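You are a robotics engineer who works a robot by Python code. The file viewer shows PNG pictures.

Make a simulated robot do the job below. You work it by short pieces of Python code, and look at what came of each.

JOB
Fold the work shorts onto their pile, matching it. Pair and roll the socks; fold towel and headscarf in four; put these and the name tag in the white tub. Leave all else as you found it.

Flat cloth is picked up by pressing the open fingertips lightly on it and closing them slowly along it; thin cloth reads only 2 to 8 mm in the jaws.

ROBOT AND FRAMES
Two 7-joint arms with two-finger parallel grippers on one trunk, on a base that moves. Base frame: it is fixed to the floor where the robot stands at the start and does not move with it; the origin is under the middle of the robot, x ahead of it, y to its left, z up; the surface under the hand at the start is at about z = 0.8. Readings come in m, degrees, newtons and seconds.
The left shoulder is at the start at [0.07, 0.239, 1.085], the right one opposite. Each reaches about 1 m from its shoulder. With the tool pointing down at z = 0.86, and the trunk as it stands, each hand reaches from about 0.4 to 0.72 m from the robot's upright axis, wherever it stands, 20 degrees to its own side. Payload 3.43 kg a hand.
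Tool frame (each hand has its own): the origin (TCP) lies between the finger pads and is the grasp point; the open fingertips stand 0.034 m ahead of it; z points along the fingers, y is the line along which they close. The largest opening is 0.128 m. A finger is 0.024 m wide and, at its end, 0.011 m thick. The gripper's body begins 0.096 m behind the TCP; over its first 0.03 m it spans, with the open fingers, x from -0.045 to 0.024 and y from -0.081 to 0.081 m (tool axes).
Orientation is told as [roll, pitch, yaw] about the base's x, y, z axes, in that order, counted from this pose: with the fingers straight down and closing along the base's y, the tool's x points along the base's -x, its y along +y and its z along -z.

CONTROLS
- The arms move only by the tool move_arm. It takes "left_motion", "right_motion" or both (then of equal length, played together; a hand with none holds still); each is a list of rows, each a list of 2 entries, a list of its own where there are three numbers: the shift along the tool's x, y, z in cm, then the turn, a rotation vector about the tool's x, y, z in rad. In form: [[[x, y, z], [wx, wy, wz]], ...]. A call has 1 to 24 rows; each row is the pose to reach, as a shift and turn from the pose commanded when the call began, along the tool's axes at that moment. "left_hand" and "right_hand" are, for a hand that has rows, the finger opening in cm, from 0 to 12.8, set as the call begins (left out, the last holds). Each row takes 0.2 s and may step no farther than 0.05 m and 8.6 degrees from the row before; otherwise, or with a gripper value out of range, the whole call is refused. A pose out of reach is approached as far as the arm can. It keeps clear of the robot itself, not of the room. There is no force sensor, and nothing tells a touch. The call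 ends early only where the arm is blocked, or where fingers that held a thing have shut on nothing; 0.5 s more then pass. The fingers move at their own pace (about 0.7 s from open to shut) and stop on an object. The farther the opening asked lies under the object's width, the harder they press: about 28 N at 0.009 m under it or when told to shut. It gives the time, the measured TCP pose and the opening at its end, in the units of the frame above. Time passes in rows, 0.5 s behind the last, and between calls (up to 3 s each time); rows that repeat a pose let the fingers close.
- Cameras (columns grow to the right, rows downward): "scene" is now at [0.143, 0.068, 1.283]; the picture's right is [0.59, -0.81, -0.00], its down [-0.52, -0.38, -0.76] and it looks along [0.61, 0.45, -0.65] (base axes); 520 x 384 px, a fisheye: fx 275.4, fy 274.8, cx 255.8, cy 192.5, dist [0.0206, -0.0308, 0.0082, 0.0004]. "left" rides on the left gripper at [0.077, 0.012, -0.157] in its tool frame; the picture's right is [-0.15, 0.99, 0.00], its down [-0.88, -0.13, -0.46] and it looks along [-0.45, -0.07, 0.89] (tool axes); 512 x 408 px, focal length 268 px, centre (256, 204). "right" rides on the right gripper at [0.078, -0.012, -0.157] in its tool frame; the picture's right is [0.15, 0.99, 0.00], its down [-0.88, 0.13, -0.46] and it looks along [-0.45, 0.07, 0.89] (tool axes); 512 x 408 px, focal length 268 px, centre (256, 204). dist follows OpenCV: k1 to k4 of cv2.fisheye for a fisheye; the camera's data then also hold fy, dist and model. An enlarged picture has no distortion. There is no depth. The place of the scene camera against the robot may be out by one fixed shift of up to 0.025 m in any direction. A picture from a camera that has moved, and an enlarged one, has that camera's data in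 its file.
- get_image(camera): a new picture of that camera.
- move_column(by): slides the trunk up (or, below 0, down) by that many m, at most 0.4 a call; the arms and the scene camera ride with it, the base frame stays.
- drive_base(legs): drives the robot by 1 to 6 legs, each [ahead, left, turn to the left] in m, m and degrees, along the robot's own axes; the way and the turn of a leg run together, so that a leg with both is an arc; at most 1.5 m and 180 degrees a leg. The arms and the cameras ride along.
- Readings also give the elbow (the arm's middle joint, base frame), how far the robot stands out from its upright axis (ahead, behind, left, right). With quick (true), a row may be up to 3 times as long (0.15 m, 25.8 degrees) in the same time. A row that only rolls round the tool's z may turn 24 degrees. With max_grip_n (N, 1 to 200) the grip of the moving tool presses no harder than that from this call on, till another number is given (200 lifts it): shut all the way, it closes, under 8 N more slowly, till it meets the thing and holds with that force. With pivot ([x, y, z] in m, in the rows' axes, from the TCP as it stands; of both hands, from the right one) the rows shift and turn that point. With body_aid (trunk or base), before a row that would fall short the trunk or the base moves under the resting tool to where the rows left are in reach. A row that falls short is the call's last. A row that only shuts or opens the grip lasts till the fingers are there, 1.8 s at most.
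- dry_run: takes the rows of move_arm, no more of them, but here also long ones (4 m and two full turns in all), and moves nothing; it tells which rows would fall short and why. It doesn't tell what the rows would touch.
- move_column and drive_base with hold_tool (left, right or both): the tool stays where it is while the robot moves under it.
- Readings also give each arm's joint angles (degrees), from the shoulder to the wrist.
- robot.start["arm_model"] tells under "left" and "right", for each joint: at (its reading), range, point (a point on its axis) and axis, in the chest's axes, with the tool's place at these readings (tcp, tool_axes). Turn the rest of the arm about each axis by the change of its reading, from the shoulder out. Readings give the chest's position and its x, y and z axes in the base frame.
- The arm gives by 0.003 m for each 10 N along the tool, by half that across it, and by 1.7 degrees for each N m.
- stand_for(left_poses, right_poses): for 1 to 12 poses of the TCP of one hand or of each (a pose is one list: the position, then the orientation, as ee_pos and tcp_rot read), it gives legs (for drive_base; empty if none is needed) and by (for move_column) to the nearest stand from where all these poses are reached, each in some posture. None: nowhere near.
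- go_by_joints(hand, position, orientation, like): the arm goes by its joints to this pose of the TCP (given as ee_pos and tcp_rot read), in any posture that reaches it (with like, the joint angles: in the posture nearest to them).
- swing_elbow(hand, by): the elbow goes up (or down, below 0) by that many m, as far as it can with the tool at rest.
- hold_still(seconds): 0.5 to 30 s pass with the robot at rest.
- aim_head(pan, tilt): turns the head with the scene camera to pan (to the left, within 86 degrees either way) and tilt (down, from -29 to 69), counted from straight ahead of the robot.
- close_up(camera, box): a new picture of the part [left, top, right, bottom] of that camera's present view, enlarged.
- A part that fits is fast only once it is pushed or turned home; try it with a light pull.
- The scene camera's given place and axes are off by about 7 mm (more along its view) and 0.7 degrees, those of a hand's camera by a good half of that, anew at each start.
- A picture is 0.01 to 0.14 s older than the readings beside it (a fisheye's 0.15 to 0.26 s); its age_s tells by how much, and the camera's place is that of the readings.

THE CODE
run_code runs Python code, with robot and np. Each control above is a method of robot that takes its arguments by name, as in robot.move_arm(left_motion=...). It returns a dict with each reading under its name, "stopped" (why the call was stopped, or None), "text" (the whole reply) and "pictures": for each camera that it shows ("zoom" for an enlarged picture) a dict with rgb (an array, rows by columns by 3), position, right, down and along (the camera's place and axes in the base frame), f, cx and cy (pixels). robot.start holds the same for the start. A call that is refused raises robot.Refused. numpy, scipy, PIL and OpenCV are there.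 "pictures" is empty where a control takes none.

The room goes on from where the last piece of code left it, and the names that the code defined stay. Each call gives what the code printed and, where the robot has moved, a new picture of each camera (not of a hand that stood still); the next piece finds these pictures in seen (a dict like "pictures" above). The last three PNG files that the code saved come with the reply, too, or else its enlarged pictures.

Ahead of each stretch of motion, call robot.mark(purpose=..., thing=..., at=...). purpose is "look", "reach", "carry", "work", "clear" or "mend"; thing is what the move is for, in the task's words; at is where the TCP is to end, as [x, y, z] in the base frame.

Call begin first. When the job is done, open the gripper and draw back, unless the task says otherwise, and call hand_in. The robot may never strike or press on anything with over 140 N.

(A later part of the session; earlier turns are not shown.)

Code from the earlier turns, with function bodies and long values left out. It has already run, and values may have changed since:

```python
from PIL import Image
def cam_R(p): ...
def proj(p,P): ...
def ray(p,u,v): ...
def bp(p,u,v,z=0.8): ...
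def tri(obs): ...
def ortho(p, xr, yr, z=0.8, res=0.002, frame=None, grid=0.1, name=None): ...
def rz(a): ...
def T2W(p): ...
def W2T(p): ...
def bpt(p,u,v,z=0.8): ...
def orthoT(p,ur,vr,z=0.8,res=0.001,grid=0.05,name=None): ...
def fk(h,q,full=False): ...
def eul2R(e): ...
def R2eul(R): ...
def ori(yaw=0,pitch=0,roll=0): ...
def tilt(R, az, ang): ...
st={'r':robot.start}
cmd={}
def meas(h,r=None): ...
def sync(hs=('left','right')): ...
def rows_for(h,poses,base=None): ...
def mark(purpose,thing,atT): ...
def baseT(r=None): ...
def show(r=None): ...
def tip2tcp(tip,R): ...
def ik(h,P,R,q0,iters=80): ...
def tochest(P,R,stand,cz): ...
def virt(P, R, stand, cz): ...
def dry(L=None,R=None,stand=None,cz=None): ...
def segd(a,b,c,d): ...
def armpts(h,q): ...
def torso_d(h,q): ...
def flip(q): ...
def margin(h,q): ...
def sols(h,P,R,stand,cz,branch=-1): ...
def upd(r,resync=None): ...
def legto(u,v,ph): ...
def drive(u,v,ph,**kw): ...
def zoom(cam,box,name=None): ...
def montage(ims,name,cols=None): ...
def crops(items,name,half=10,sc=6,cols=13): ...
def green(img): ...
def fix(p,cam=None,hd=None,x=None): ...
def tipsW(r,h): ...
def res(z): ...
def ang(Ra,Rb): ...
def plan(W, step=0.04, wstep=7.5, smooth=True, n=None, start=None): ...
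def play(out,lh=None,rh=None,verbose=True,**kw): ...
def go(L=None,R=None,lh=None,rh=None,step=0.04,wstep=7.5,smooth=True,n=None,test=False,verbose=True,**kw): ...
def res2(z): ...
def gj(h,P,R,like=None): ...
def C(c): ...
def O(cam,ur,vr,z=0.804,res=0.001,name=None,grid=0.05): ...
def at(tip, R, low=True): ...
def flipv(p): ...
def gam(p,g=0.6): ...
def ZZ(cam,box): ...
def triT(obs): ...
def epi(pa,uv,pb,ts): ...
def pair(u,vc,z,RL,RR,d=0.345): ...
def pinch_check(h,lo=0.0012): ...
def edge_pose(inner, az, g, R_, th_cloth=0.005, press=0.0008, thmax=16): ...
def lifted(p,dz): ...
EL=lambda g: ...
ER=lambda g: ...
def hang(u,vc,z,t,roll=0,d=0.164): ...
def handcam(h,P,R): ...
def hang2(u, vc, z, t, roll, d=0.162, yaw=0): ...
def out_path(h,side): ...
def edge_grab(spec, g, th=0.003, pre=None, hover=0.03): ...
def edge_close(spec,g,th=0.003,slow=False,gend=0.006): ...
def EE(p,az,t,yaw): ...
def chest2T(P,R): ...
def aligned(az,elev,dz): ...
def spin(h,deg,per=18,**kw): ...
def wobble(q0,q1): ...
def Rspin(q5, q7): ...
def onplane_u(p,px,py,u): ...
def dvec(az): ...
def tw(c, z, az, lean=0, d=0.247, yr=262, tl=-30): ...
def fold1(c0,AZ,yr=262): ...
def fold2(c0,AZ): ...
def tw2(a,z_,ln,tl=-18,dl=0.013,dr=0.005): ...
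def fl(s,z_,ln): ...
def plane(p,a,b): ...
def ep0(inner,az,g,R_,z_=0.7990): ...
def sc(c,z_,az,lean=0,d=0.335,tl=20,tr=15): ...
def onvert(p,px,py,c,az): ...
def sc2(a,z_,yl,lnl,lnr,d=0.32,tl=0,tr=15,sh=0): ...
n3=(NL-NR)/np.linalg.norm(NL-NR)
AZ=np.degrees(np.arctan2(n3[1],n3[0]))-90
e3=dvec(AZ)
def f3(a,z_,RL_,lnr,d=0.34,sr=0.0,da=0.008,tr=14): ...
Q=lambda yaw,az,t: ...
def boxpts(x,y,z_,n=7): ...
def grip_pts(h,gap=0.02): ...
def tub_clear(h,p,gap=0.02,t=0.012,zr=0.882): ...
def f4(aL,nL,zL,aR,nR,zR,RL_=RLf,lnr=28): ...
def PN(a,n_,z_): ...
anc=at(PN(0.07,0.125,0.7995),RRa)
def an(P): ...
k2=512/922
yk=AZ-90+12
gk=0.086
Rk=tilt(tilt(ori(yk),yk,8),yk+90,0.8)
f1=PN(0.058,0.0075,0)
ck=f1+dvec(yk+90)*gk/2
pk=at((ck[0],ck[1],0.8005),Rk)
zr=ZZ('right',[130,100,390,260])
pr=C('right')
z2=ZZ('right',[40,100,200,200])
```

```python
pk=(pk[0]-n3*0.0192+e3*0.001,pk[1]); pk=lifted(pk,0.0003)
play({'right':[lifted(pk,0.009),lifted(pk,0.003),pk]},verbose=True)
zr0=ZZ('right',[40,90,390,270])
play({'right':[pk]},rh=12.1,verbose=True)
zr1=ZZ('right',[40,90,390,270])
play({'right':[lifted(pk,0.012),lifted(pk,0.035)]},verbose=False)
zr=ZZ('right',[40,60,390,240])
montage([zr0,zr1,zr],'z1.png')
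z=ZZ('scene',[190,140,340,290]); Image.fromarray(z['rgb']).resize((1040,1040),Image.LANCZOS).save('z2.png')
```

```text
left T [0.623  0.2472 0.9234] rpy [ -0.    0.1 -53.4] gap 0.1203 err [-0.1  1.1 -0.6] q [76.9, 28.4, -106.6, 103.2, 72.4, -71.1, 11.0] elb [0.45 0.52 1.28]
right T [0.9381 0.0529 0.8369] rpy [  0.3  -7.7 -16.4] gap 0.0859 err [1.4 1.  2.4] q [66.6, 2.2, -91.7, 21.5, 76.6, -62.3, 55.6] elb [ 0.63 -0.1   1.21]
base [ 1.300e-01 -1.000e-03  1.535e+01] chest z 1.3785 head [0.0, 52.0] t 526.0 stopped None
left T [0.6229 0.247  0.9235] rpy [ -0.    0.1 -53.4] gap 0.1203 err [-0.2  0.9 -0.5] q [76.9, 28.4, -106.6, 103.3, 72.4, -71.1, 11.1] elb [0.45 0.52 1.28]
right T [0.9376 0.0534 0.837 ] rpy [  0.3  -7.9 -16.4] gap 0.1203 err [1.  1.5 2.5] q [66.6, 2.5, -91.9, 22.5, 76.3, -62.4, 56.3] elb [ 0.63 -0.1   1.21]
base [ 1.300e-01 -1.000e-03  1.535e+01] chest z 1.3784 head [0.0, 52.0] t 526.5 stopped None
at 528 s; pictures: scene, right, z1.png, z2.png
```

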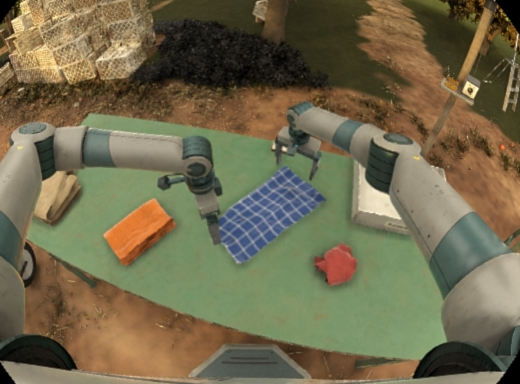

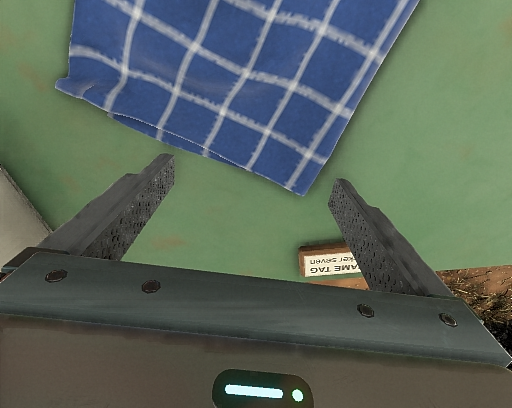

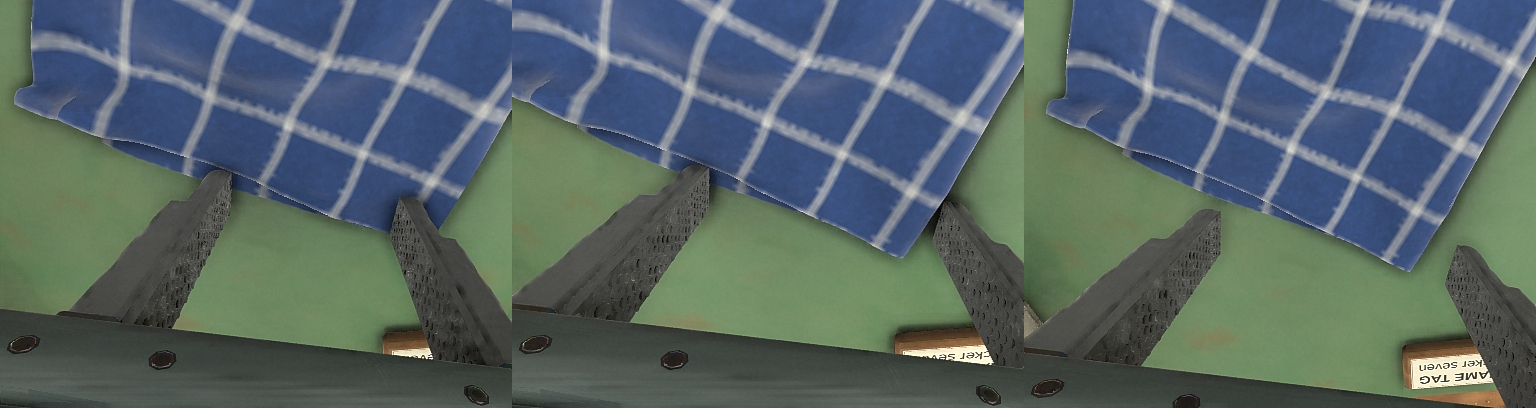

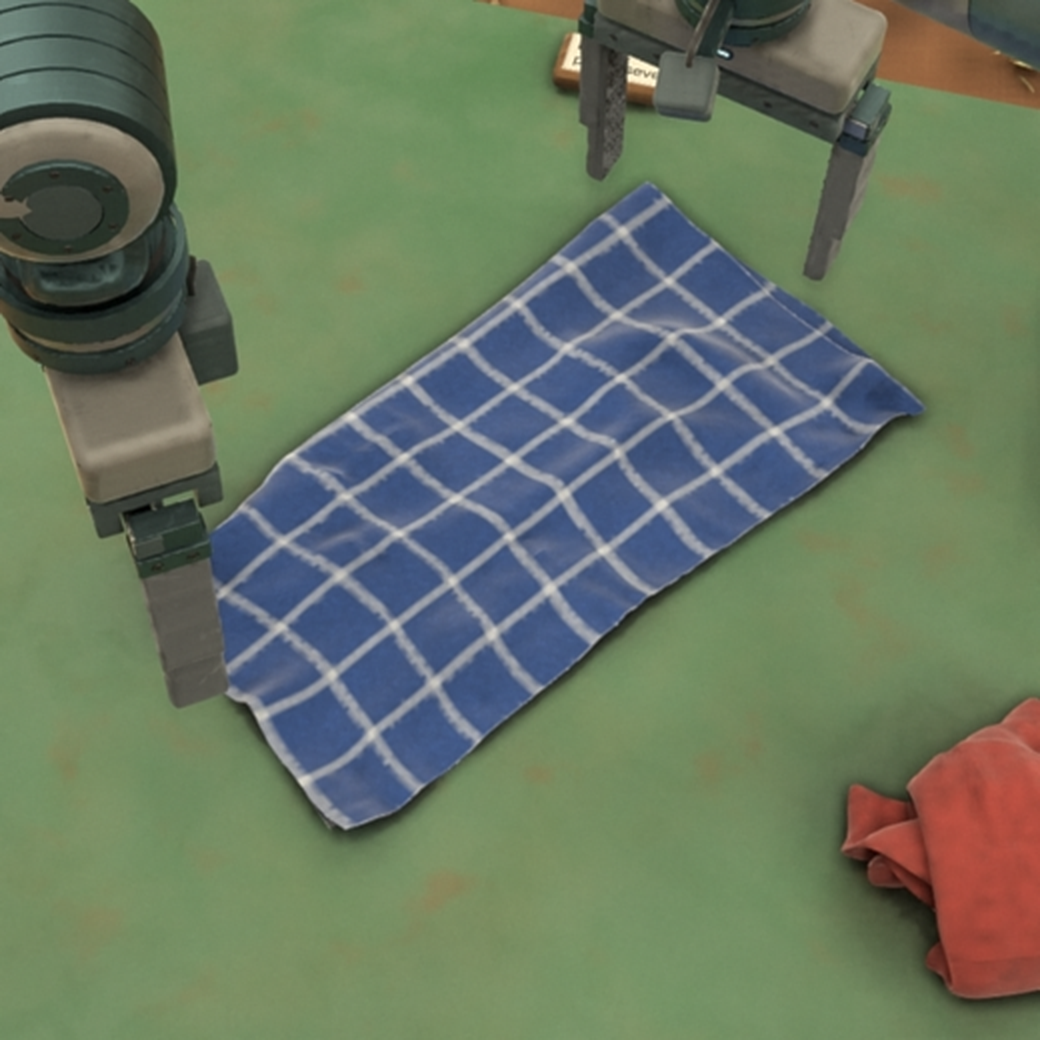

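```python
M=[bpt(z,x/2,y/2,0.805) for x,y in((650,593),(604,550),(563,490),(512,461),(460,423),(408,380))]
print([an(m).tolist() for m in M]); 
print('A',an(bpt(z,345/2,828/2,0.804)),'NR low',an(bpt(z,874/2,362/2,0.803)),'D',an(bpt(z,922/2,410/2,0.81)),'FR',an(bpt(z,648/2,181/2,0.806)),'fold mid',an(bpt(z,402/2,376/2,0.806)))
pl=C('left'); print('left end',[an(bpt(pl,x,y,0.806)).tolist() for x,y in((150,196),(205,165),(262,130))] if 0 else '')
o=orthoT(z,(0.52,1.02),(-0.10,0.36),0.804,0.0005); (o if isinstance(o,Image.Image) else Image.fromarray(o)).save('z1.png')
zl=ZZ('left',[130,100,400,290]); Image.fromarray(zl['rgb']).resize((1024,816),Image.LANCZOS).save('z2.png')
```

```text
[[-0.016, 0.184], [0.016, 0.182], [0.054, 0.17], [0.084, 0.175], [0.119, 0.176], [0.158, 0.175]]
A [0.005 0.37 ] NR low [-0.011 -0.008] D [-0.049  0.005] FR [ 0.158 -0.022] fold mid [0.162 0.176]
left end
at 528 s; pictures: z1.png, z2.png
```

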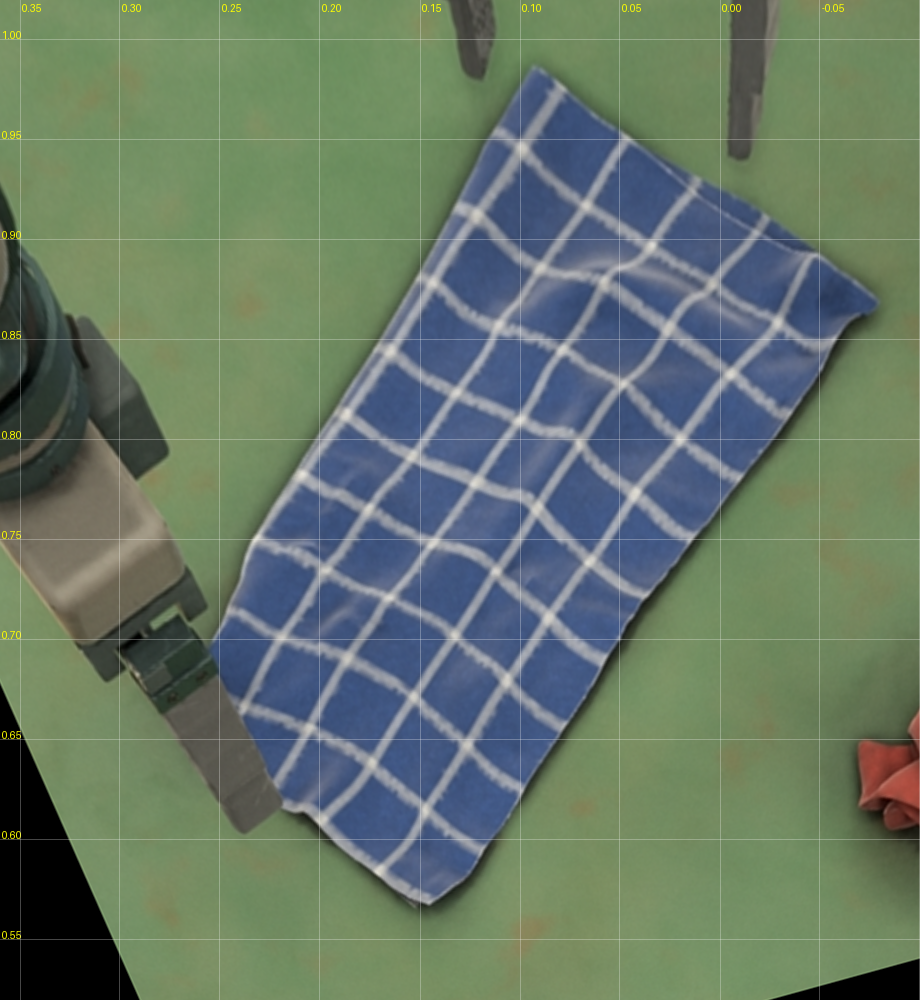

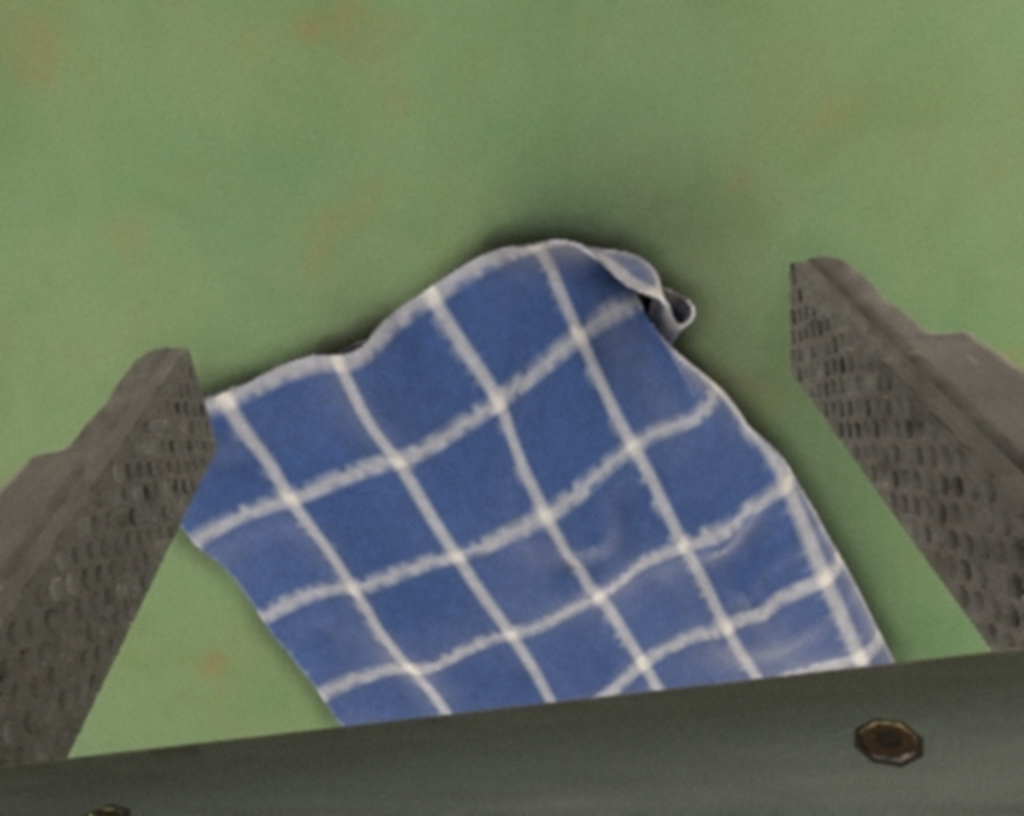

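```python
mR=PN(0.019,0.183,0); mL=PN(0.144,0.177,0); cM=(mR+mL)/2; dM=np.linalg.norm(mL-mR); sM=np.degrees(np.arctan2(*(mL-mR)[1::-1])); print(cM,dM,sM)
def hg(c,z_,s,ln=0,d=None,tl=15,tr=10,zl_=0):
    # both hands on the spine (azimuth s, from the right hand to the left); ln: fingers lean toward s-90
    d=d or dM; c=np.array([c[0],c[1],z_]); w=dvec(s)
    return at(c+w*d/2+[0,0,zl_],tilt(tilt(ori(s+180),s+180,tl),s-90,ln)),at(c-w*d/2,tilt(tilt(ori(s),s,tr),s-90,ln))
p0=hg(cM,0.8012,sM,zl_=0.001)
sq=[hg(cM,0.85,sM),p0,hg(cM,0.92,sM),hg((0.85,0.14),1.01,85,10),hg((0.78,0.14),0.92,90,25),hg((0.69,0.14),0.82,90,50),hg((0.66,0.14),0.825,90,50)]
print(dry([x[0] for x in sq],[x[1] for x in sq]))
from scipy.spatial import cKDTree
def hh(L,R,gl=0.02,gr=0.02): return round(float(cKDTree(grip_pts('left',gl)@L[1].T+L[0]).query(grip_pts('right',gr)@R[1].T+R[0])[0].min()),3)
print([hh(*x) for x in sq],[tub_clear('right',x[1]) for x in sq])
```

```text
[0.77148214 0.12129276 0.        ] 0.1251439171514141 58.64585962728026
left hand would fall short: row 2 (row 2: the arm is stretched; short by 0.009 m and 0.0 degrees; another posture of the arm reaches the last pose; with body_aid the robot looks for a place from which the rows are in reach)
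[0.039, 0.039, 0.039, 0.039, 0.039, 0.039, 0.039] [0.177, 0.157, 0.217, 0.269, 0.223, 0.236, 0.264]
at 528 s; pictures: scene
```

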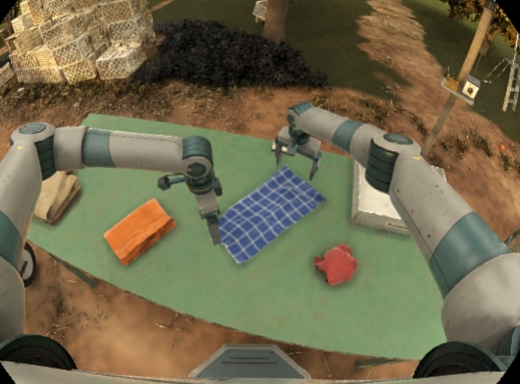

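```python
def hg(c,z_,s,ln=0,d=None,tl=13,tr=9,zl_=0):
    d=d or dM; c=np.array([c[0],c[1],z_]); w=dvec(s)
    return at(c+w*d/2+[0,0,zl_],tilt(tilt(ori(s+180),s+180,tl),s-90,ln)),at(c-w*d/2,tilt(tilt(ori(s),s,tr),s-90,ln))
p0=hg(cM,0.8008,sM,zl_=0.0008)
hv=hg(cM,0.862,sM)
midL=at((0.72,0.25,0.89),tilt(ori(-95),-110,6)); midR=at((0.83,0.02,0.87),tilt(ori(25),30,8))
o=plan({'left':[midL,hv[0]],'right':[midR,hv[1]]},0.04,8.2)
print(min(hh(a,b,0.05,0.05) for a,b in zip(o['left'],o['right'])))
t=dry([midL,hv[0]],[midR,hv[1]]); t2=dry([p0[0]],[p0[1]],baseT(),1.343); print(t,t2)
if t.startswith('every') and t2.startswith('every') and min(hh(a,b,0.05,0.05) for a,b in zip(o['left'],o['right']))>0.015:
    mark('reach','headscarf',p0[0][0])
    play(o,lh=5.0,rh=5.0,verbose=False)
    upd(robot.move_column(by=-0.035),('left','right'))
    go(L=[lifted(p0[0],0.008),p0[0]+(0.01,)],R=[lifted(p0[1],0.008),p0[1]+(0.01,)],step=0.015)
    zl=ZZ('left',[156,90,356,250]); zr=ZZ('right',[156,90,356,250]); montage([zl,zr],'z1.png')
```

```text
0.029
every row is in reach every row is in reach
left T [0.8083 0.1804 0.8369] rpy [ 1.000e-01 -1.300e+01 -1.215e+02] gap 0.0502 err [ 0.3 -0.9  2.2] q [69.8, -0.4, -97.6, 35.0, 97.4, -71.6, -103.3] elb [0.53 0.32 1.19]
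right T [0.736  0.0637 0.8367] rpy [ 0.  -9.2 58.6] gap 0.0504 err [-0.2  0.4  2.3] q [71.0, 26.4, -104.6, 91.8, 65.8, -60.2, 30.0] elb [ 0.66 -0.28  1.21]
base [ 1.300e-01 -1.000e-03  1.535e+01] chest z 1.3431 head [0.0, 52.0] t 533.5 stopped None
at 534 s; pictures: scene, right, left, z1.png
```

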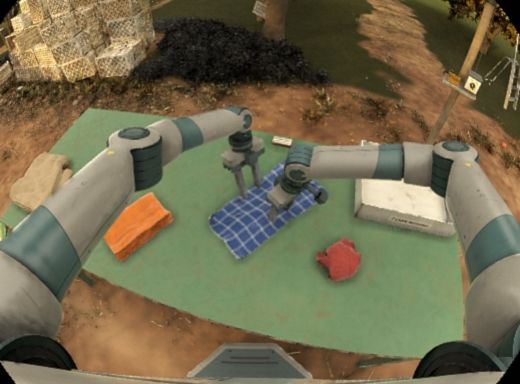

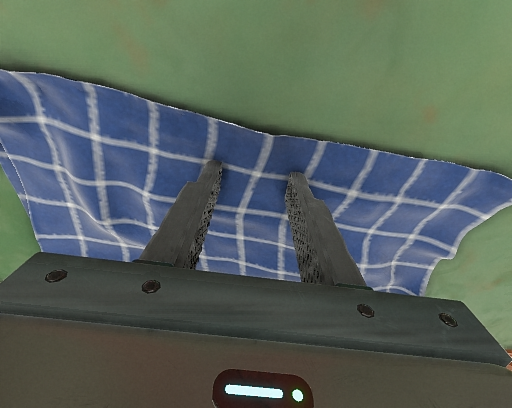

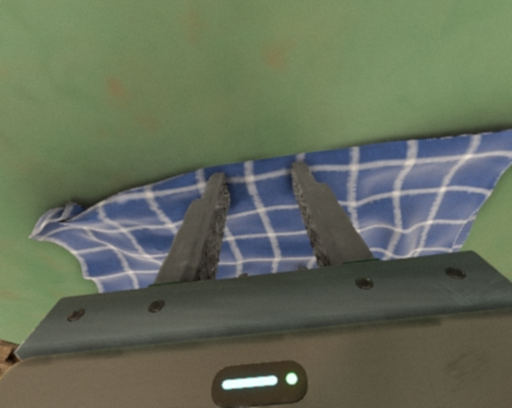

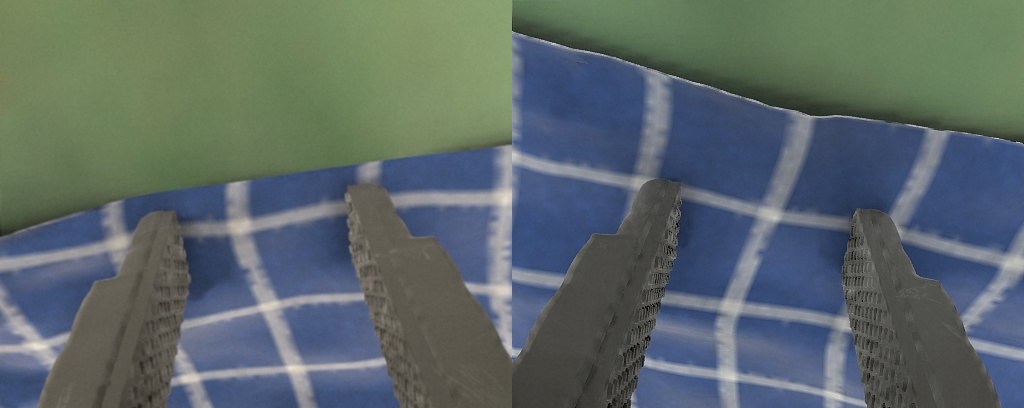

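```python
play({'left':[p0[0]],'right':[p0[1]]},lh=0,rh=0,max_grip_n=7.9,verbose=False)
print(st['r']['left_finger_gap'],st['r']['right_finger_gap'])
play({'left':[p0[0]],'right':[p0[1]]},lh=0,rh=0,max_grip_n=30)
zl=ZZ('left',[196,110,316,210]); zr=ZZ('right',[196,110,316,210]); montage([zl,zr],'z1.png')
```

```text
0.0088 0.012
left T [0.8083 0.1808 0.8369] rpy [-1.000e-01 -1.280e+01 -1.212e+02] gap 0.0088 err [ 0.3 -0.5  2.2] q [69.8, -0.6, -97.5, 34.7, 97.2, -71.8, -103.2] elb [0.53 0.31 1.19]
right T [0.7357 0.0643 0.8367] rpy [-0.2 -9.1 59. ] gap 0.0097 err [-0.5  0.9  2.3] q [70.9, 26.3, -104.4, 91.7, 65.7, -60.6, 29.7] elb [ 0.66 -0.27  1.2 ]
base [ 1.300e-01 -1.000e-03  1.535e+01] chest z 1.3428 head [0.0, 52.0] t 538.0 stopped None
at 538 s; pictures: scene, right, left, z1.png
```

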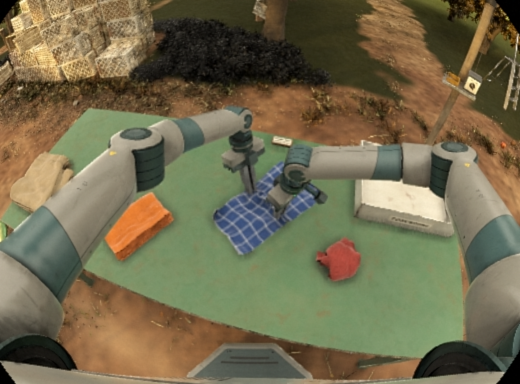

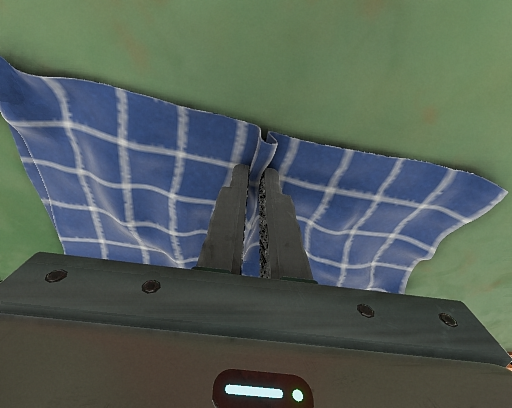

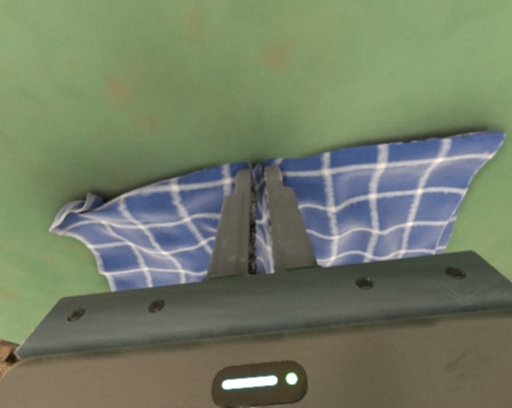

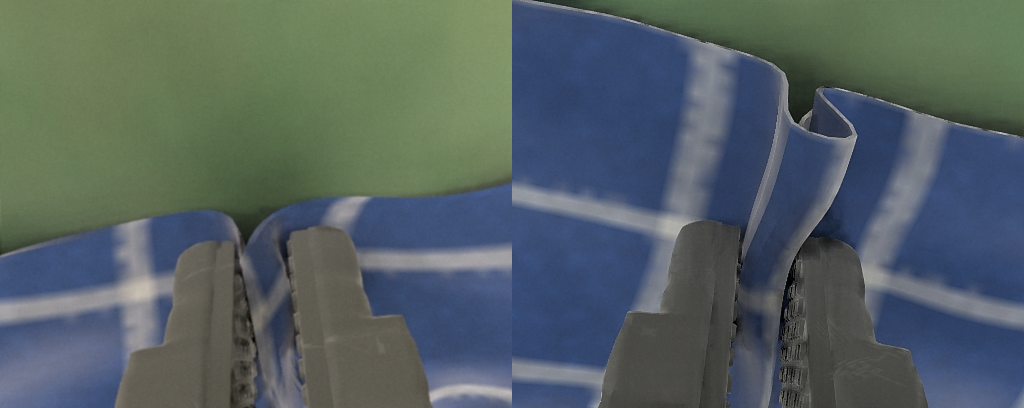

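```python
sq=[hg(cM,0.87,sM+3),hg((0.80,0.13),0.96,76,4),hg((0.85,0.135),1.0,88,12)]
t=dry([x[0] for x in sq],[x[1] for x in sq]); print(t)
if t.startswith('every'):
    mark('work','headscarf',sq[-1][0][0])
    go(L=[x[0] for x in sq],R=[x[1] for x in sq],step=0.025)
    zl=ZZ('left',[156,30,356,220]); zr=ZZ('right',[156,30,356,220]); z=ZZ('scene',[200,110,320,230]); montage([zl,zr,z],'z1.png')
```

```text
every row is in reach
left T [0.8445 0.2048 1.0318] rpy [ 12.5 -12.7 -94.7] gap 0.0025 err [-1.1 -0.6 -0.6] q [85.9, 16.9, -95.8, 71.3, 91.5, -64.5, -54.7] elb [0.51 0.44 1.31]
right T [0.8402 0.068  1.0331] rpy [-12.4  -9.   89.6] gap 0.0095 err [-0.4  0.6  0.3] q [89.8, 28.6, -101.5, 91.6, 77.9, -67.4, -7.1] elb [ 0.68 -0.29  1.33]
base [ 1.300e-01 -1.000e-03  1.535e+01] chest z 1.3404 head [0.0, 52.0] t 540.6 stopped None
at 541 s; pictures: scene, right, left, z1.png
```

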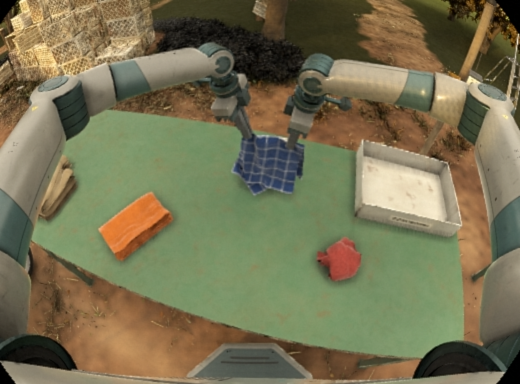

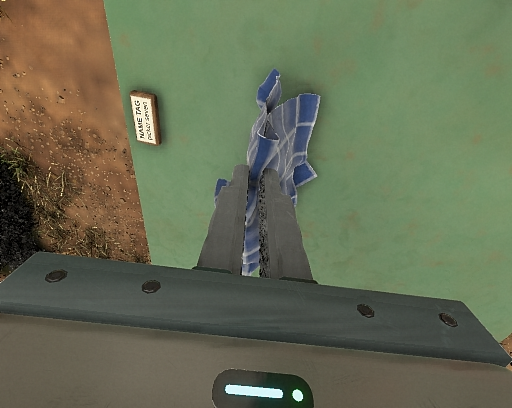

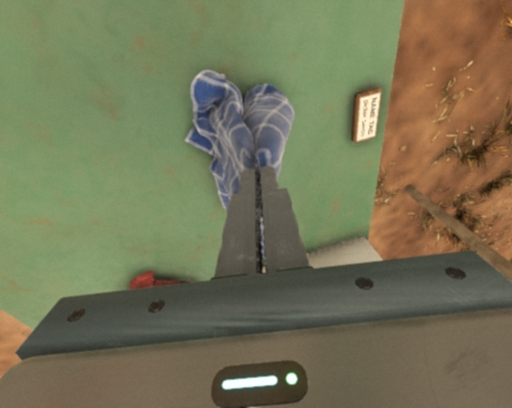

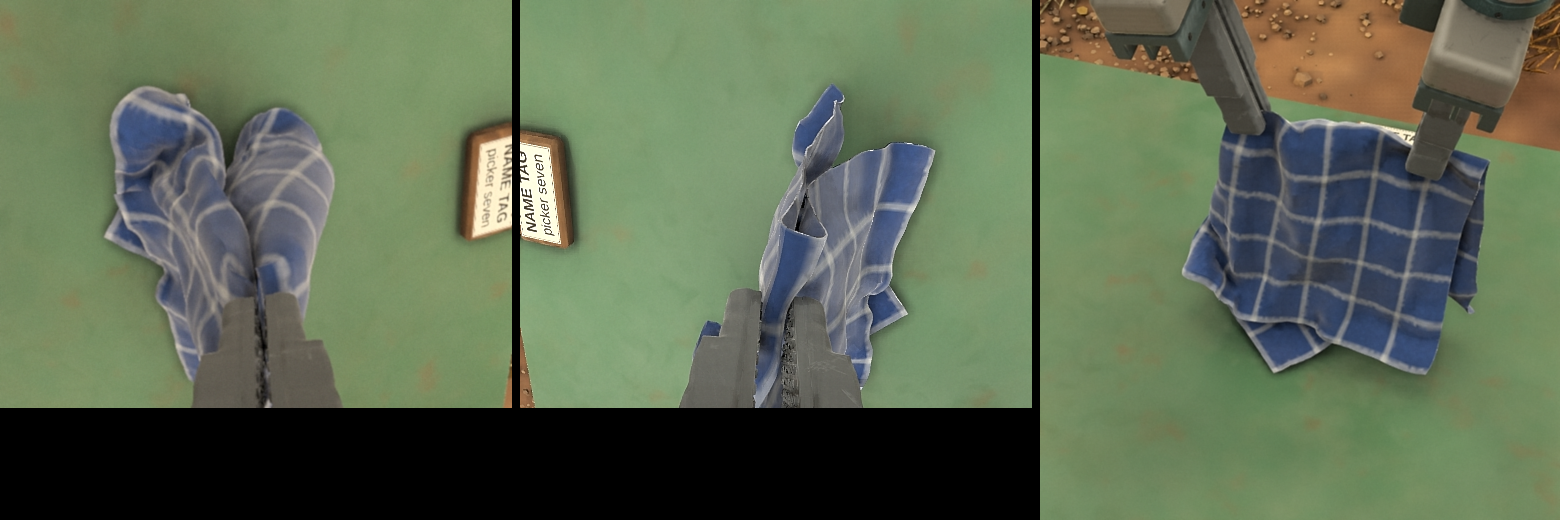

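```python
print('corner',triT([(zl,105,237),(zr,387,315),(z,238,372)]))
print('A',triT([(zr,415,150),(z,387,373)]),'D',triT([(zr,315,87),(z,433,311)]))
za=ZZ('right',[205,55,335,215]); zb=ZZ('left',[175,60,305,215]); zc=ZZ('scene',[225,125,315,205])
montage([Image.fromarray(a['rgb']).resize((973,775),Image.LANCZOS) for a in(za,zb)],'z1.png'); Image.fromarray(zc['rgb']).resize((1040,1040),Image.LANCZOS).save('z2.png')
```

```text
corner (array([0.79  , 0.1599, 0.8081]), 3.5)
A (array([0.7992, 0.0441, 0.8379]), 1.9) D (array([0.8566, 0.02  , 0.8512]), 3.6)
at 542 s; pictures: z1.png, z2.png
```

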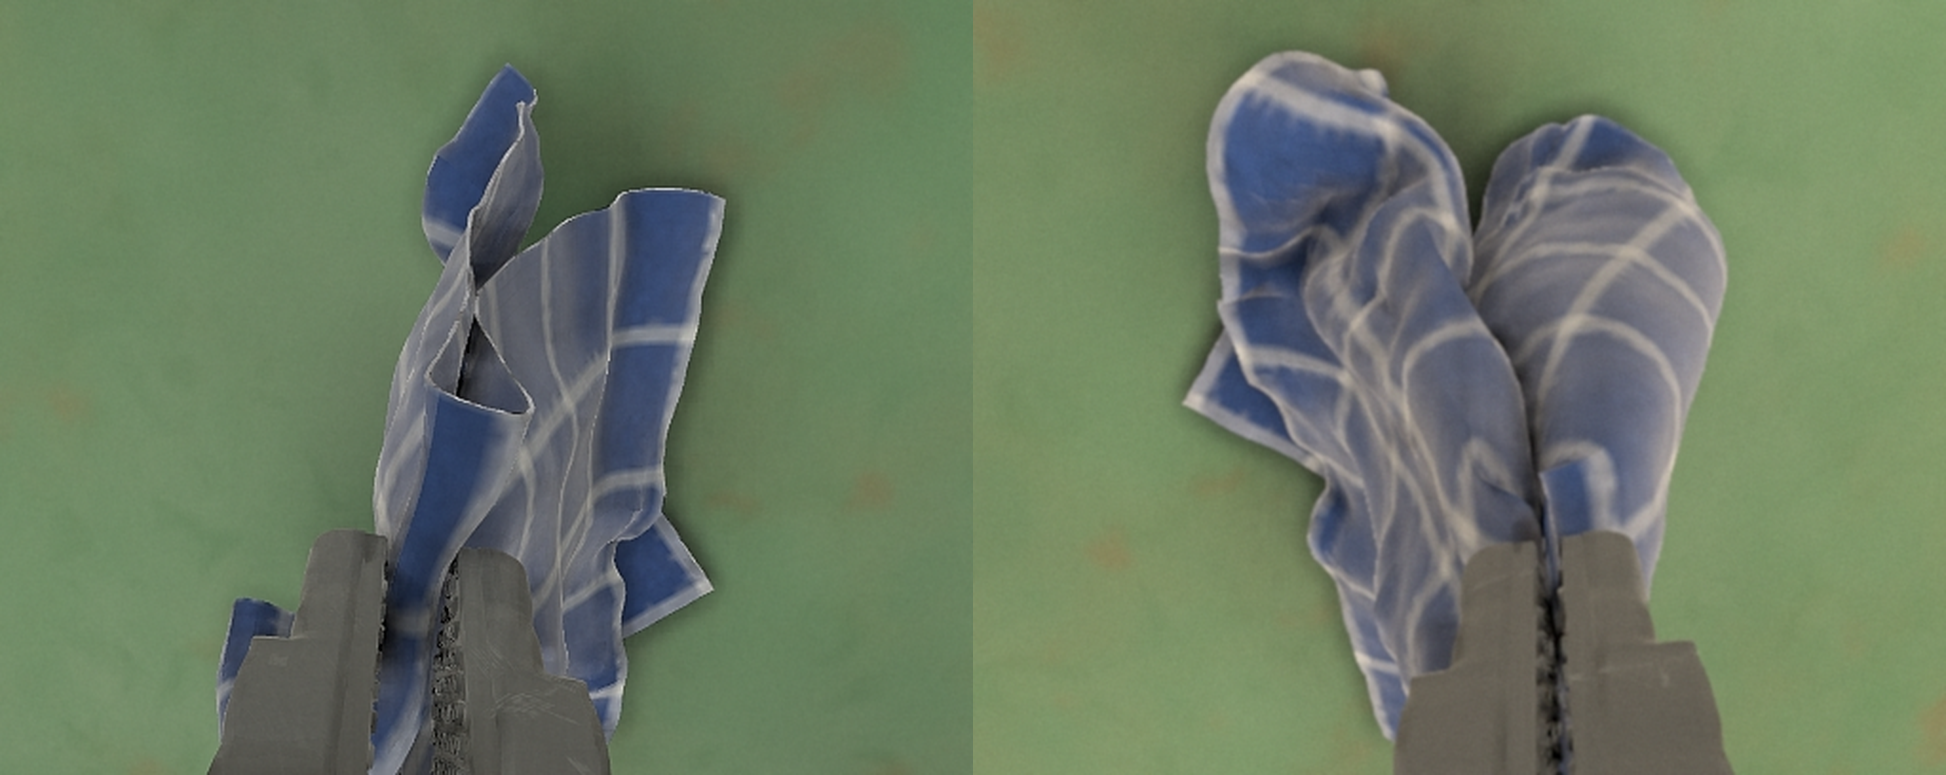

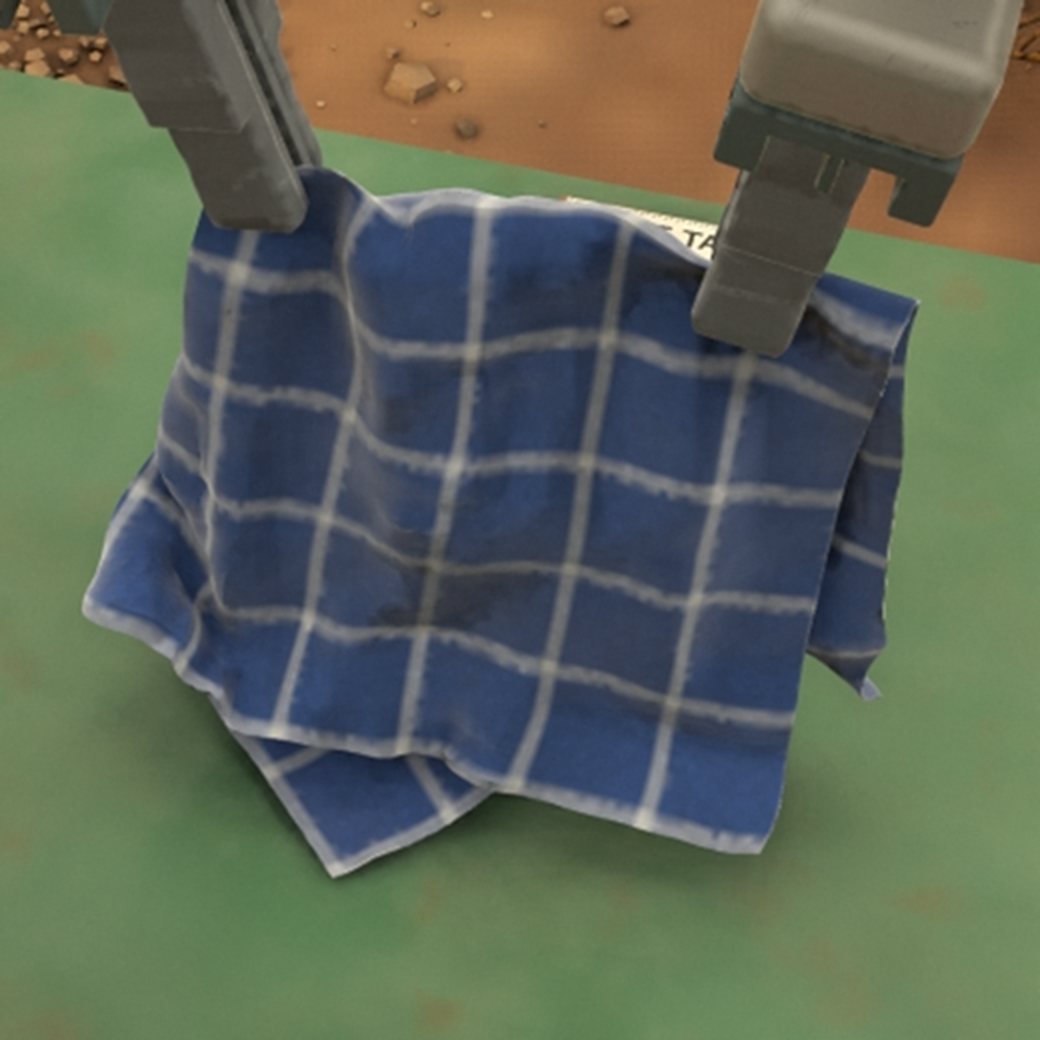

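```python
L1=at((0.85,0.215,1.04),tilt(tilt(ori(268),268,13),0,12)); L2=at((0.74,0.47,1.04),tilt(ori(-90),-90,10))
R1=at((0.83,0.14,1.13),tilt(ori(88),10,14)); R2=at((0.80,0.26,1.235),tilt(ori(88),30,16))
t=dry([L1,L2,L2],[cmd['right'],R1,R2]); print(t)
o=plan({'left':[L1,L2,L2],'right':[cmd['right'],R1,R2]}); print(min(hh(a,b) for a,b in zip(o['left'],o['right'])))
if t.startswith('every'):
    mark('mend','headscarf',R2[0])
    play({'left':[cmd['left']]},lh=2.5,verbose=False)
    go(L=[L1,L2,lifted(L2,0.0)],R=[cmd['right'],R1,R2])
    z=ZZ('scene',[160,60,330,230]); Image.fromarray(z['rgb']).resize((1040,1040),Image.LANCZOS).save('z1.png')
```

```text
every row is in reach
0.047
left T [0.7388 0.476  1.0722] rpy [  0.  -10.  -90.1] gap 0.0246 err [-1.2  0.1 -1.3] q [90.8, 40.5, -97.1, 72.8, 102.0, -80.9, -74.4] elb [0.4  0.58 1.34]
right T [0.7909 0.2561 1.268 ] rpy [-13.8  -8.5  88.9] gap 0.0095 err [-1.   0.8  0.3] q [106.1, 4.4, -91.2, 72.3, 92.1, -85.1, -4.4] elb [ 0.66 -0.11  1.46]
base [ 1.300e-01 -1.000e-03  1.535e+01] chest z 1.3423 head [0.0, 52.0] t 545.8 stopped None
at 546 s; pictures: scene, right, left, z1.png
```

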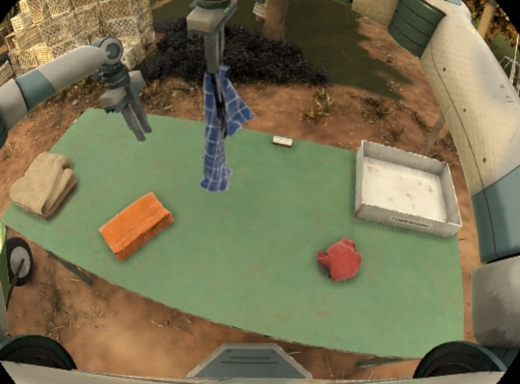

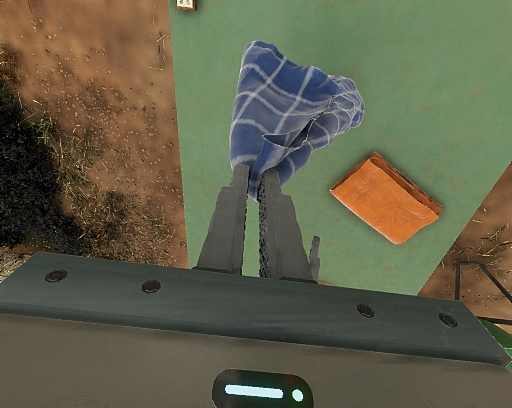

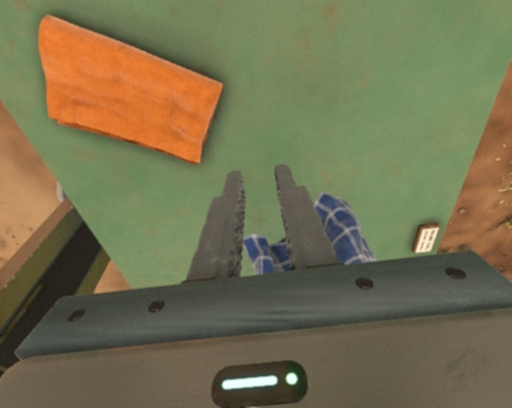

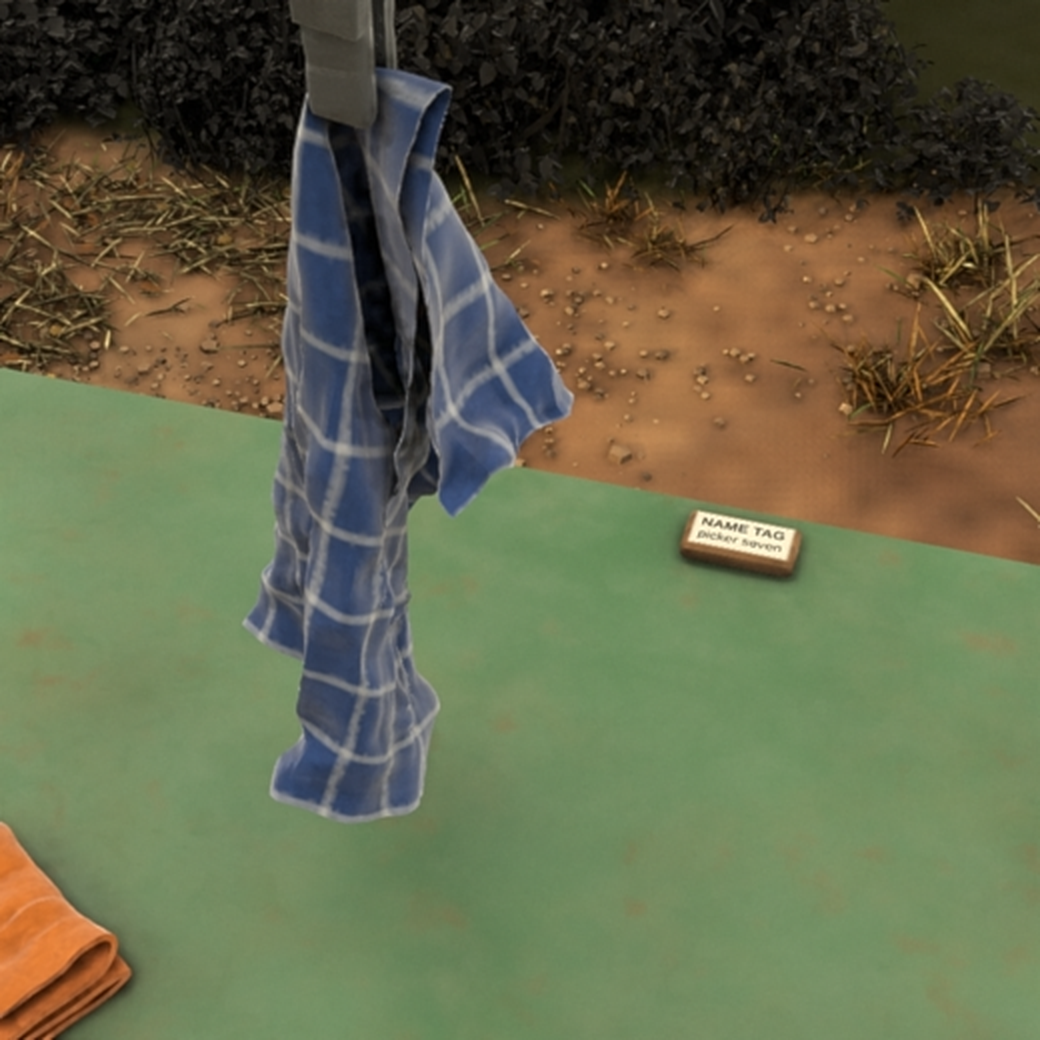

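```python
rows=[at((0.80,v_,z_),tilt(ori(88),az_,t_)) for v_,z_,az_,t_ in((0.262,1.21,30,16),(0.255,1.19,30,15),(0.185,1.16,30,14),(0.115,1.10,35,13),(0.055,1.03,40,12),(0.01,0.965,50,11),(-0.015,0.92,60,10))]
t=dry(None,rows); print(t,tub_clear('right',rows[-1]))
if t.startswith('every'):
    mark('mend','headscarf',rows[-1][0])
    play({'right':rows},quick=True)
    z=ZZ('scene',[190,140,340,260]); Image.fromarray(z['rgb']).resize((1200,1200),Image.LANCZOS).save('z1.png')
    zl=ZZ('left',[200,120,420,290]); montage([zl],'z2.png')
```

```text
every row is in reach 0.149
left T [0.7382 0.4765 1.0721] rpy [  0.  -10.1 -90. ] gap 0.0246 err [-1.8  0.6 -1.4] q [91.1, 40.5, -97.8, 72.7, 102.5, -80.4, -74.6] elb [0.4  0.58 1.34]
right T [ 0.7961 -0.0197  0.9534] rpy [-5.1 -8.8 88.6] gap 0.0095 err [-0.9  0.4 -0.1] q [82.5, 38.9, -103.0, 97.8, 77.9, -63.5, -11.0] elb [ 0.66 -0.36  1.29]
base [ 1.300e-01 -1.000e-03  1.535e+01] chest z 1.3427 head [0.0, 52.0] t 551.4 stopped None
at 551 s; pictures: scene, right, z1.png, z2.png
```

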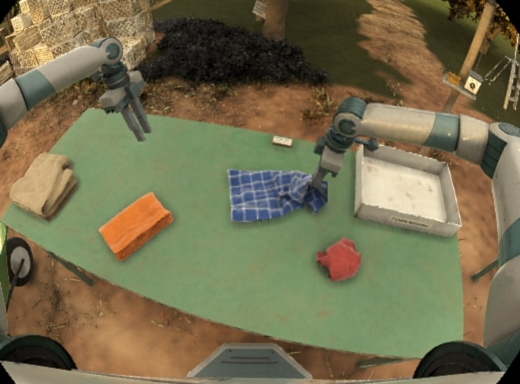

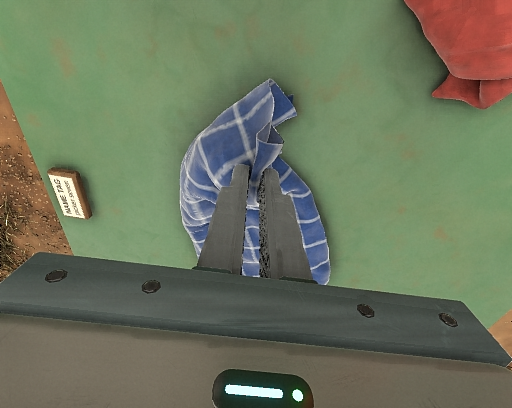

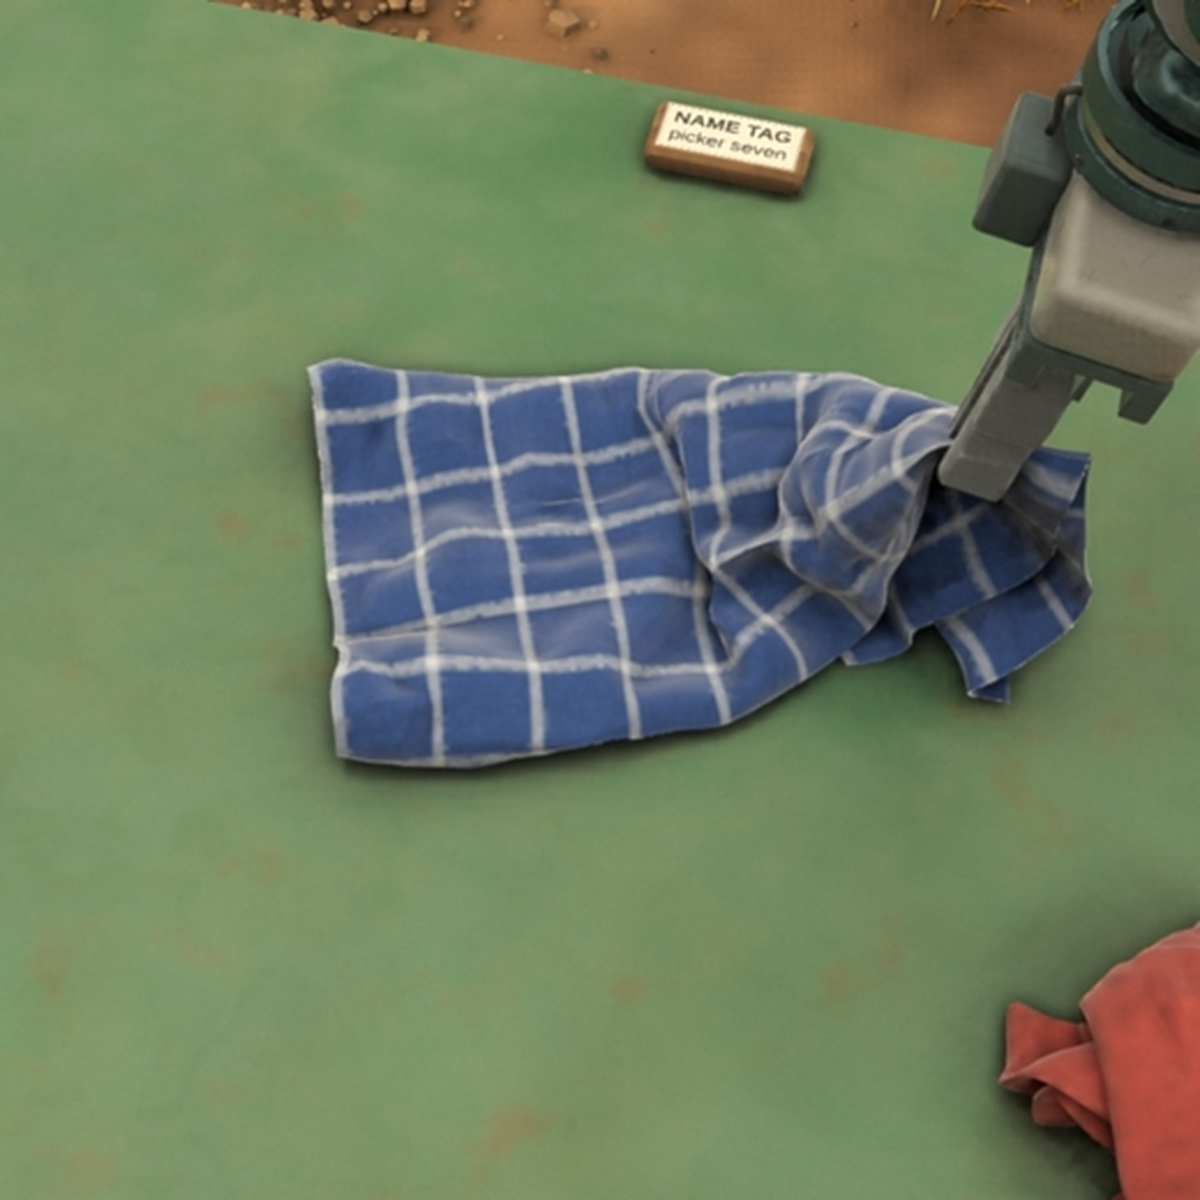

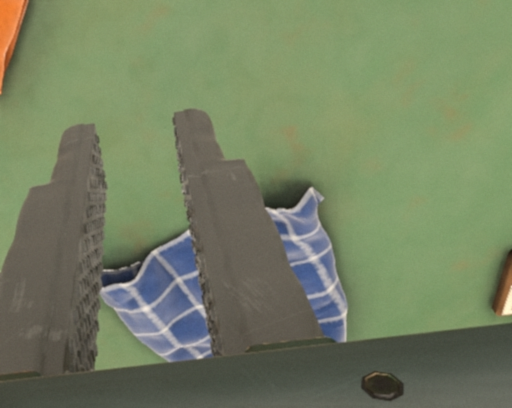

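```python
for x,y in((310,368),(318,415),(325,497),(332,572),(337,640),(345,668),(345,757)): print(bpt(z,x*520/1200,y*520/1200,0.808).round(3))
P_=bpt(z,332*520/1200,560*520/1200,0.808)
Lh=at((P_[0],P_[1]+0.0,0.885),tilt(ori(-85),-85,22))
t=dry([Lh],None); print(t)
if t.startswith('every'):
    mark('reach','headscarf',Lh[0])
    go(L=[Lh],lh=4.6)
    zl=ZZ('left',[110,60,410,290]); Image.fromarray(zl['rgb']).resize((1280,1020),Image.LANCZOS).save('z1.png')
```

```text
[0.872 0.279 0.808]
[0.847 0.267 0.808]
[0.803 0.249 0.808]
[0.766 0.233 0.808]
[0.733 0.221 0.808]
[0.721 0.213 0.808]
[0.681 0.2   0.808]
every row is in reach
left T [0.7703 0.2476 0.9153] rpy [ -0.3 -21.9 -85. ] gap 0.0456 err [-0.4 -0.5 -1.2] q [75.1, 24.0, -96.3, 71.0, 100.1, -61.3, -58.6] elb [0.47 0.49 1.24]
right T [ 0.7966 -0.0203  0.9537] rpy [-5.  -8.9 88.6] gap 0.0095 err [-0.4 -0.2  0.2] q [82.6, 38.9, -103.0, 97.9, 77.9, -63.6, -11.0] elb [ 0.66 -0.36  1.29]
base [ 1.300e-01 -1.000e-03  1.535e+01] chest z 1.3428 head [0.0, 52.0] t 553.4 stopped None
at 553 s; pictures: scene, left, z1.png
```

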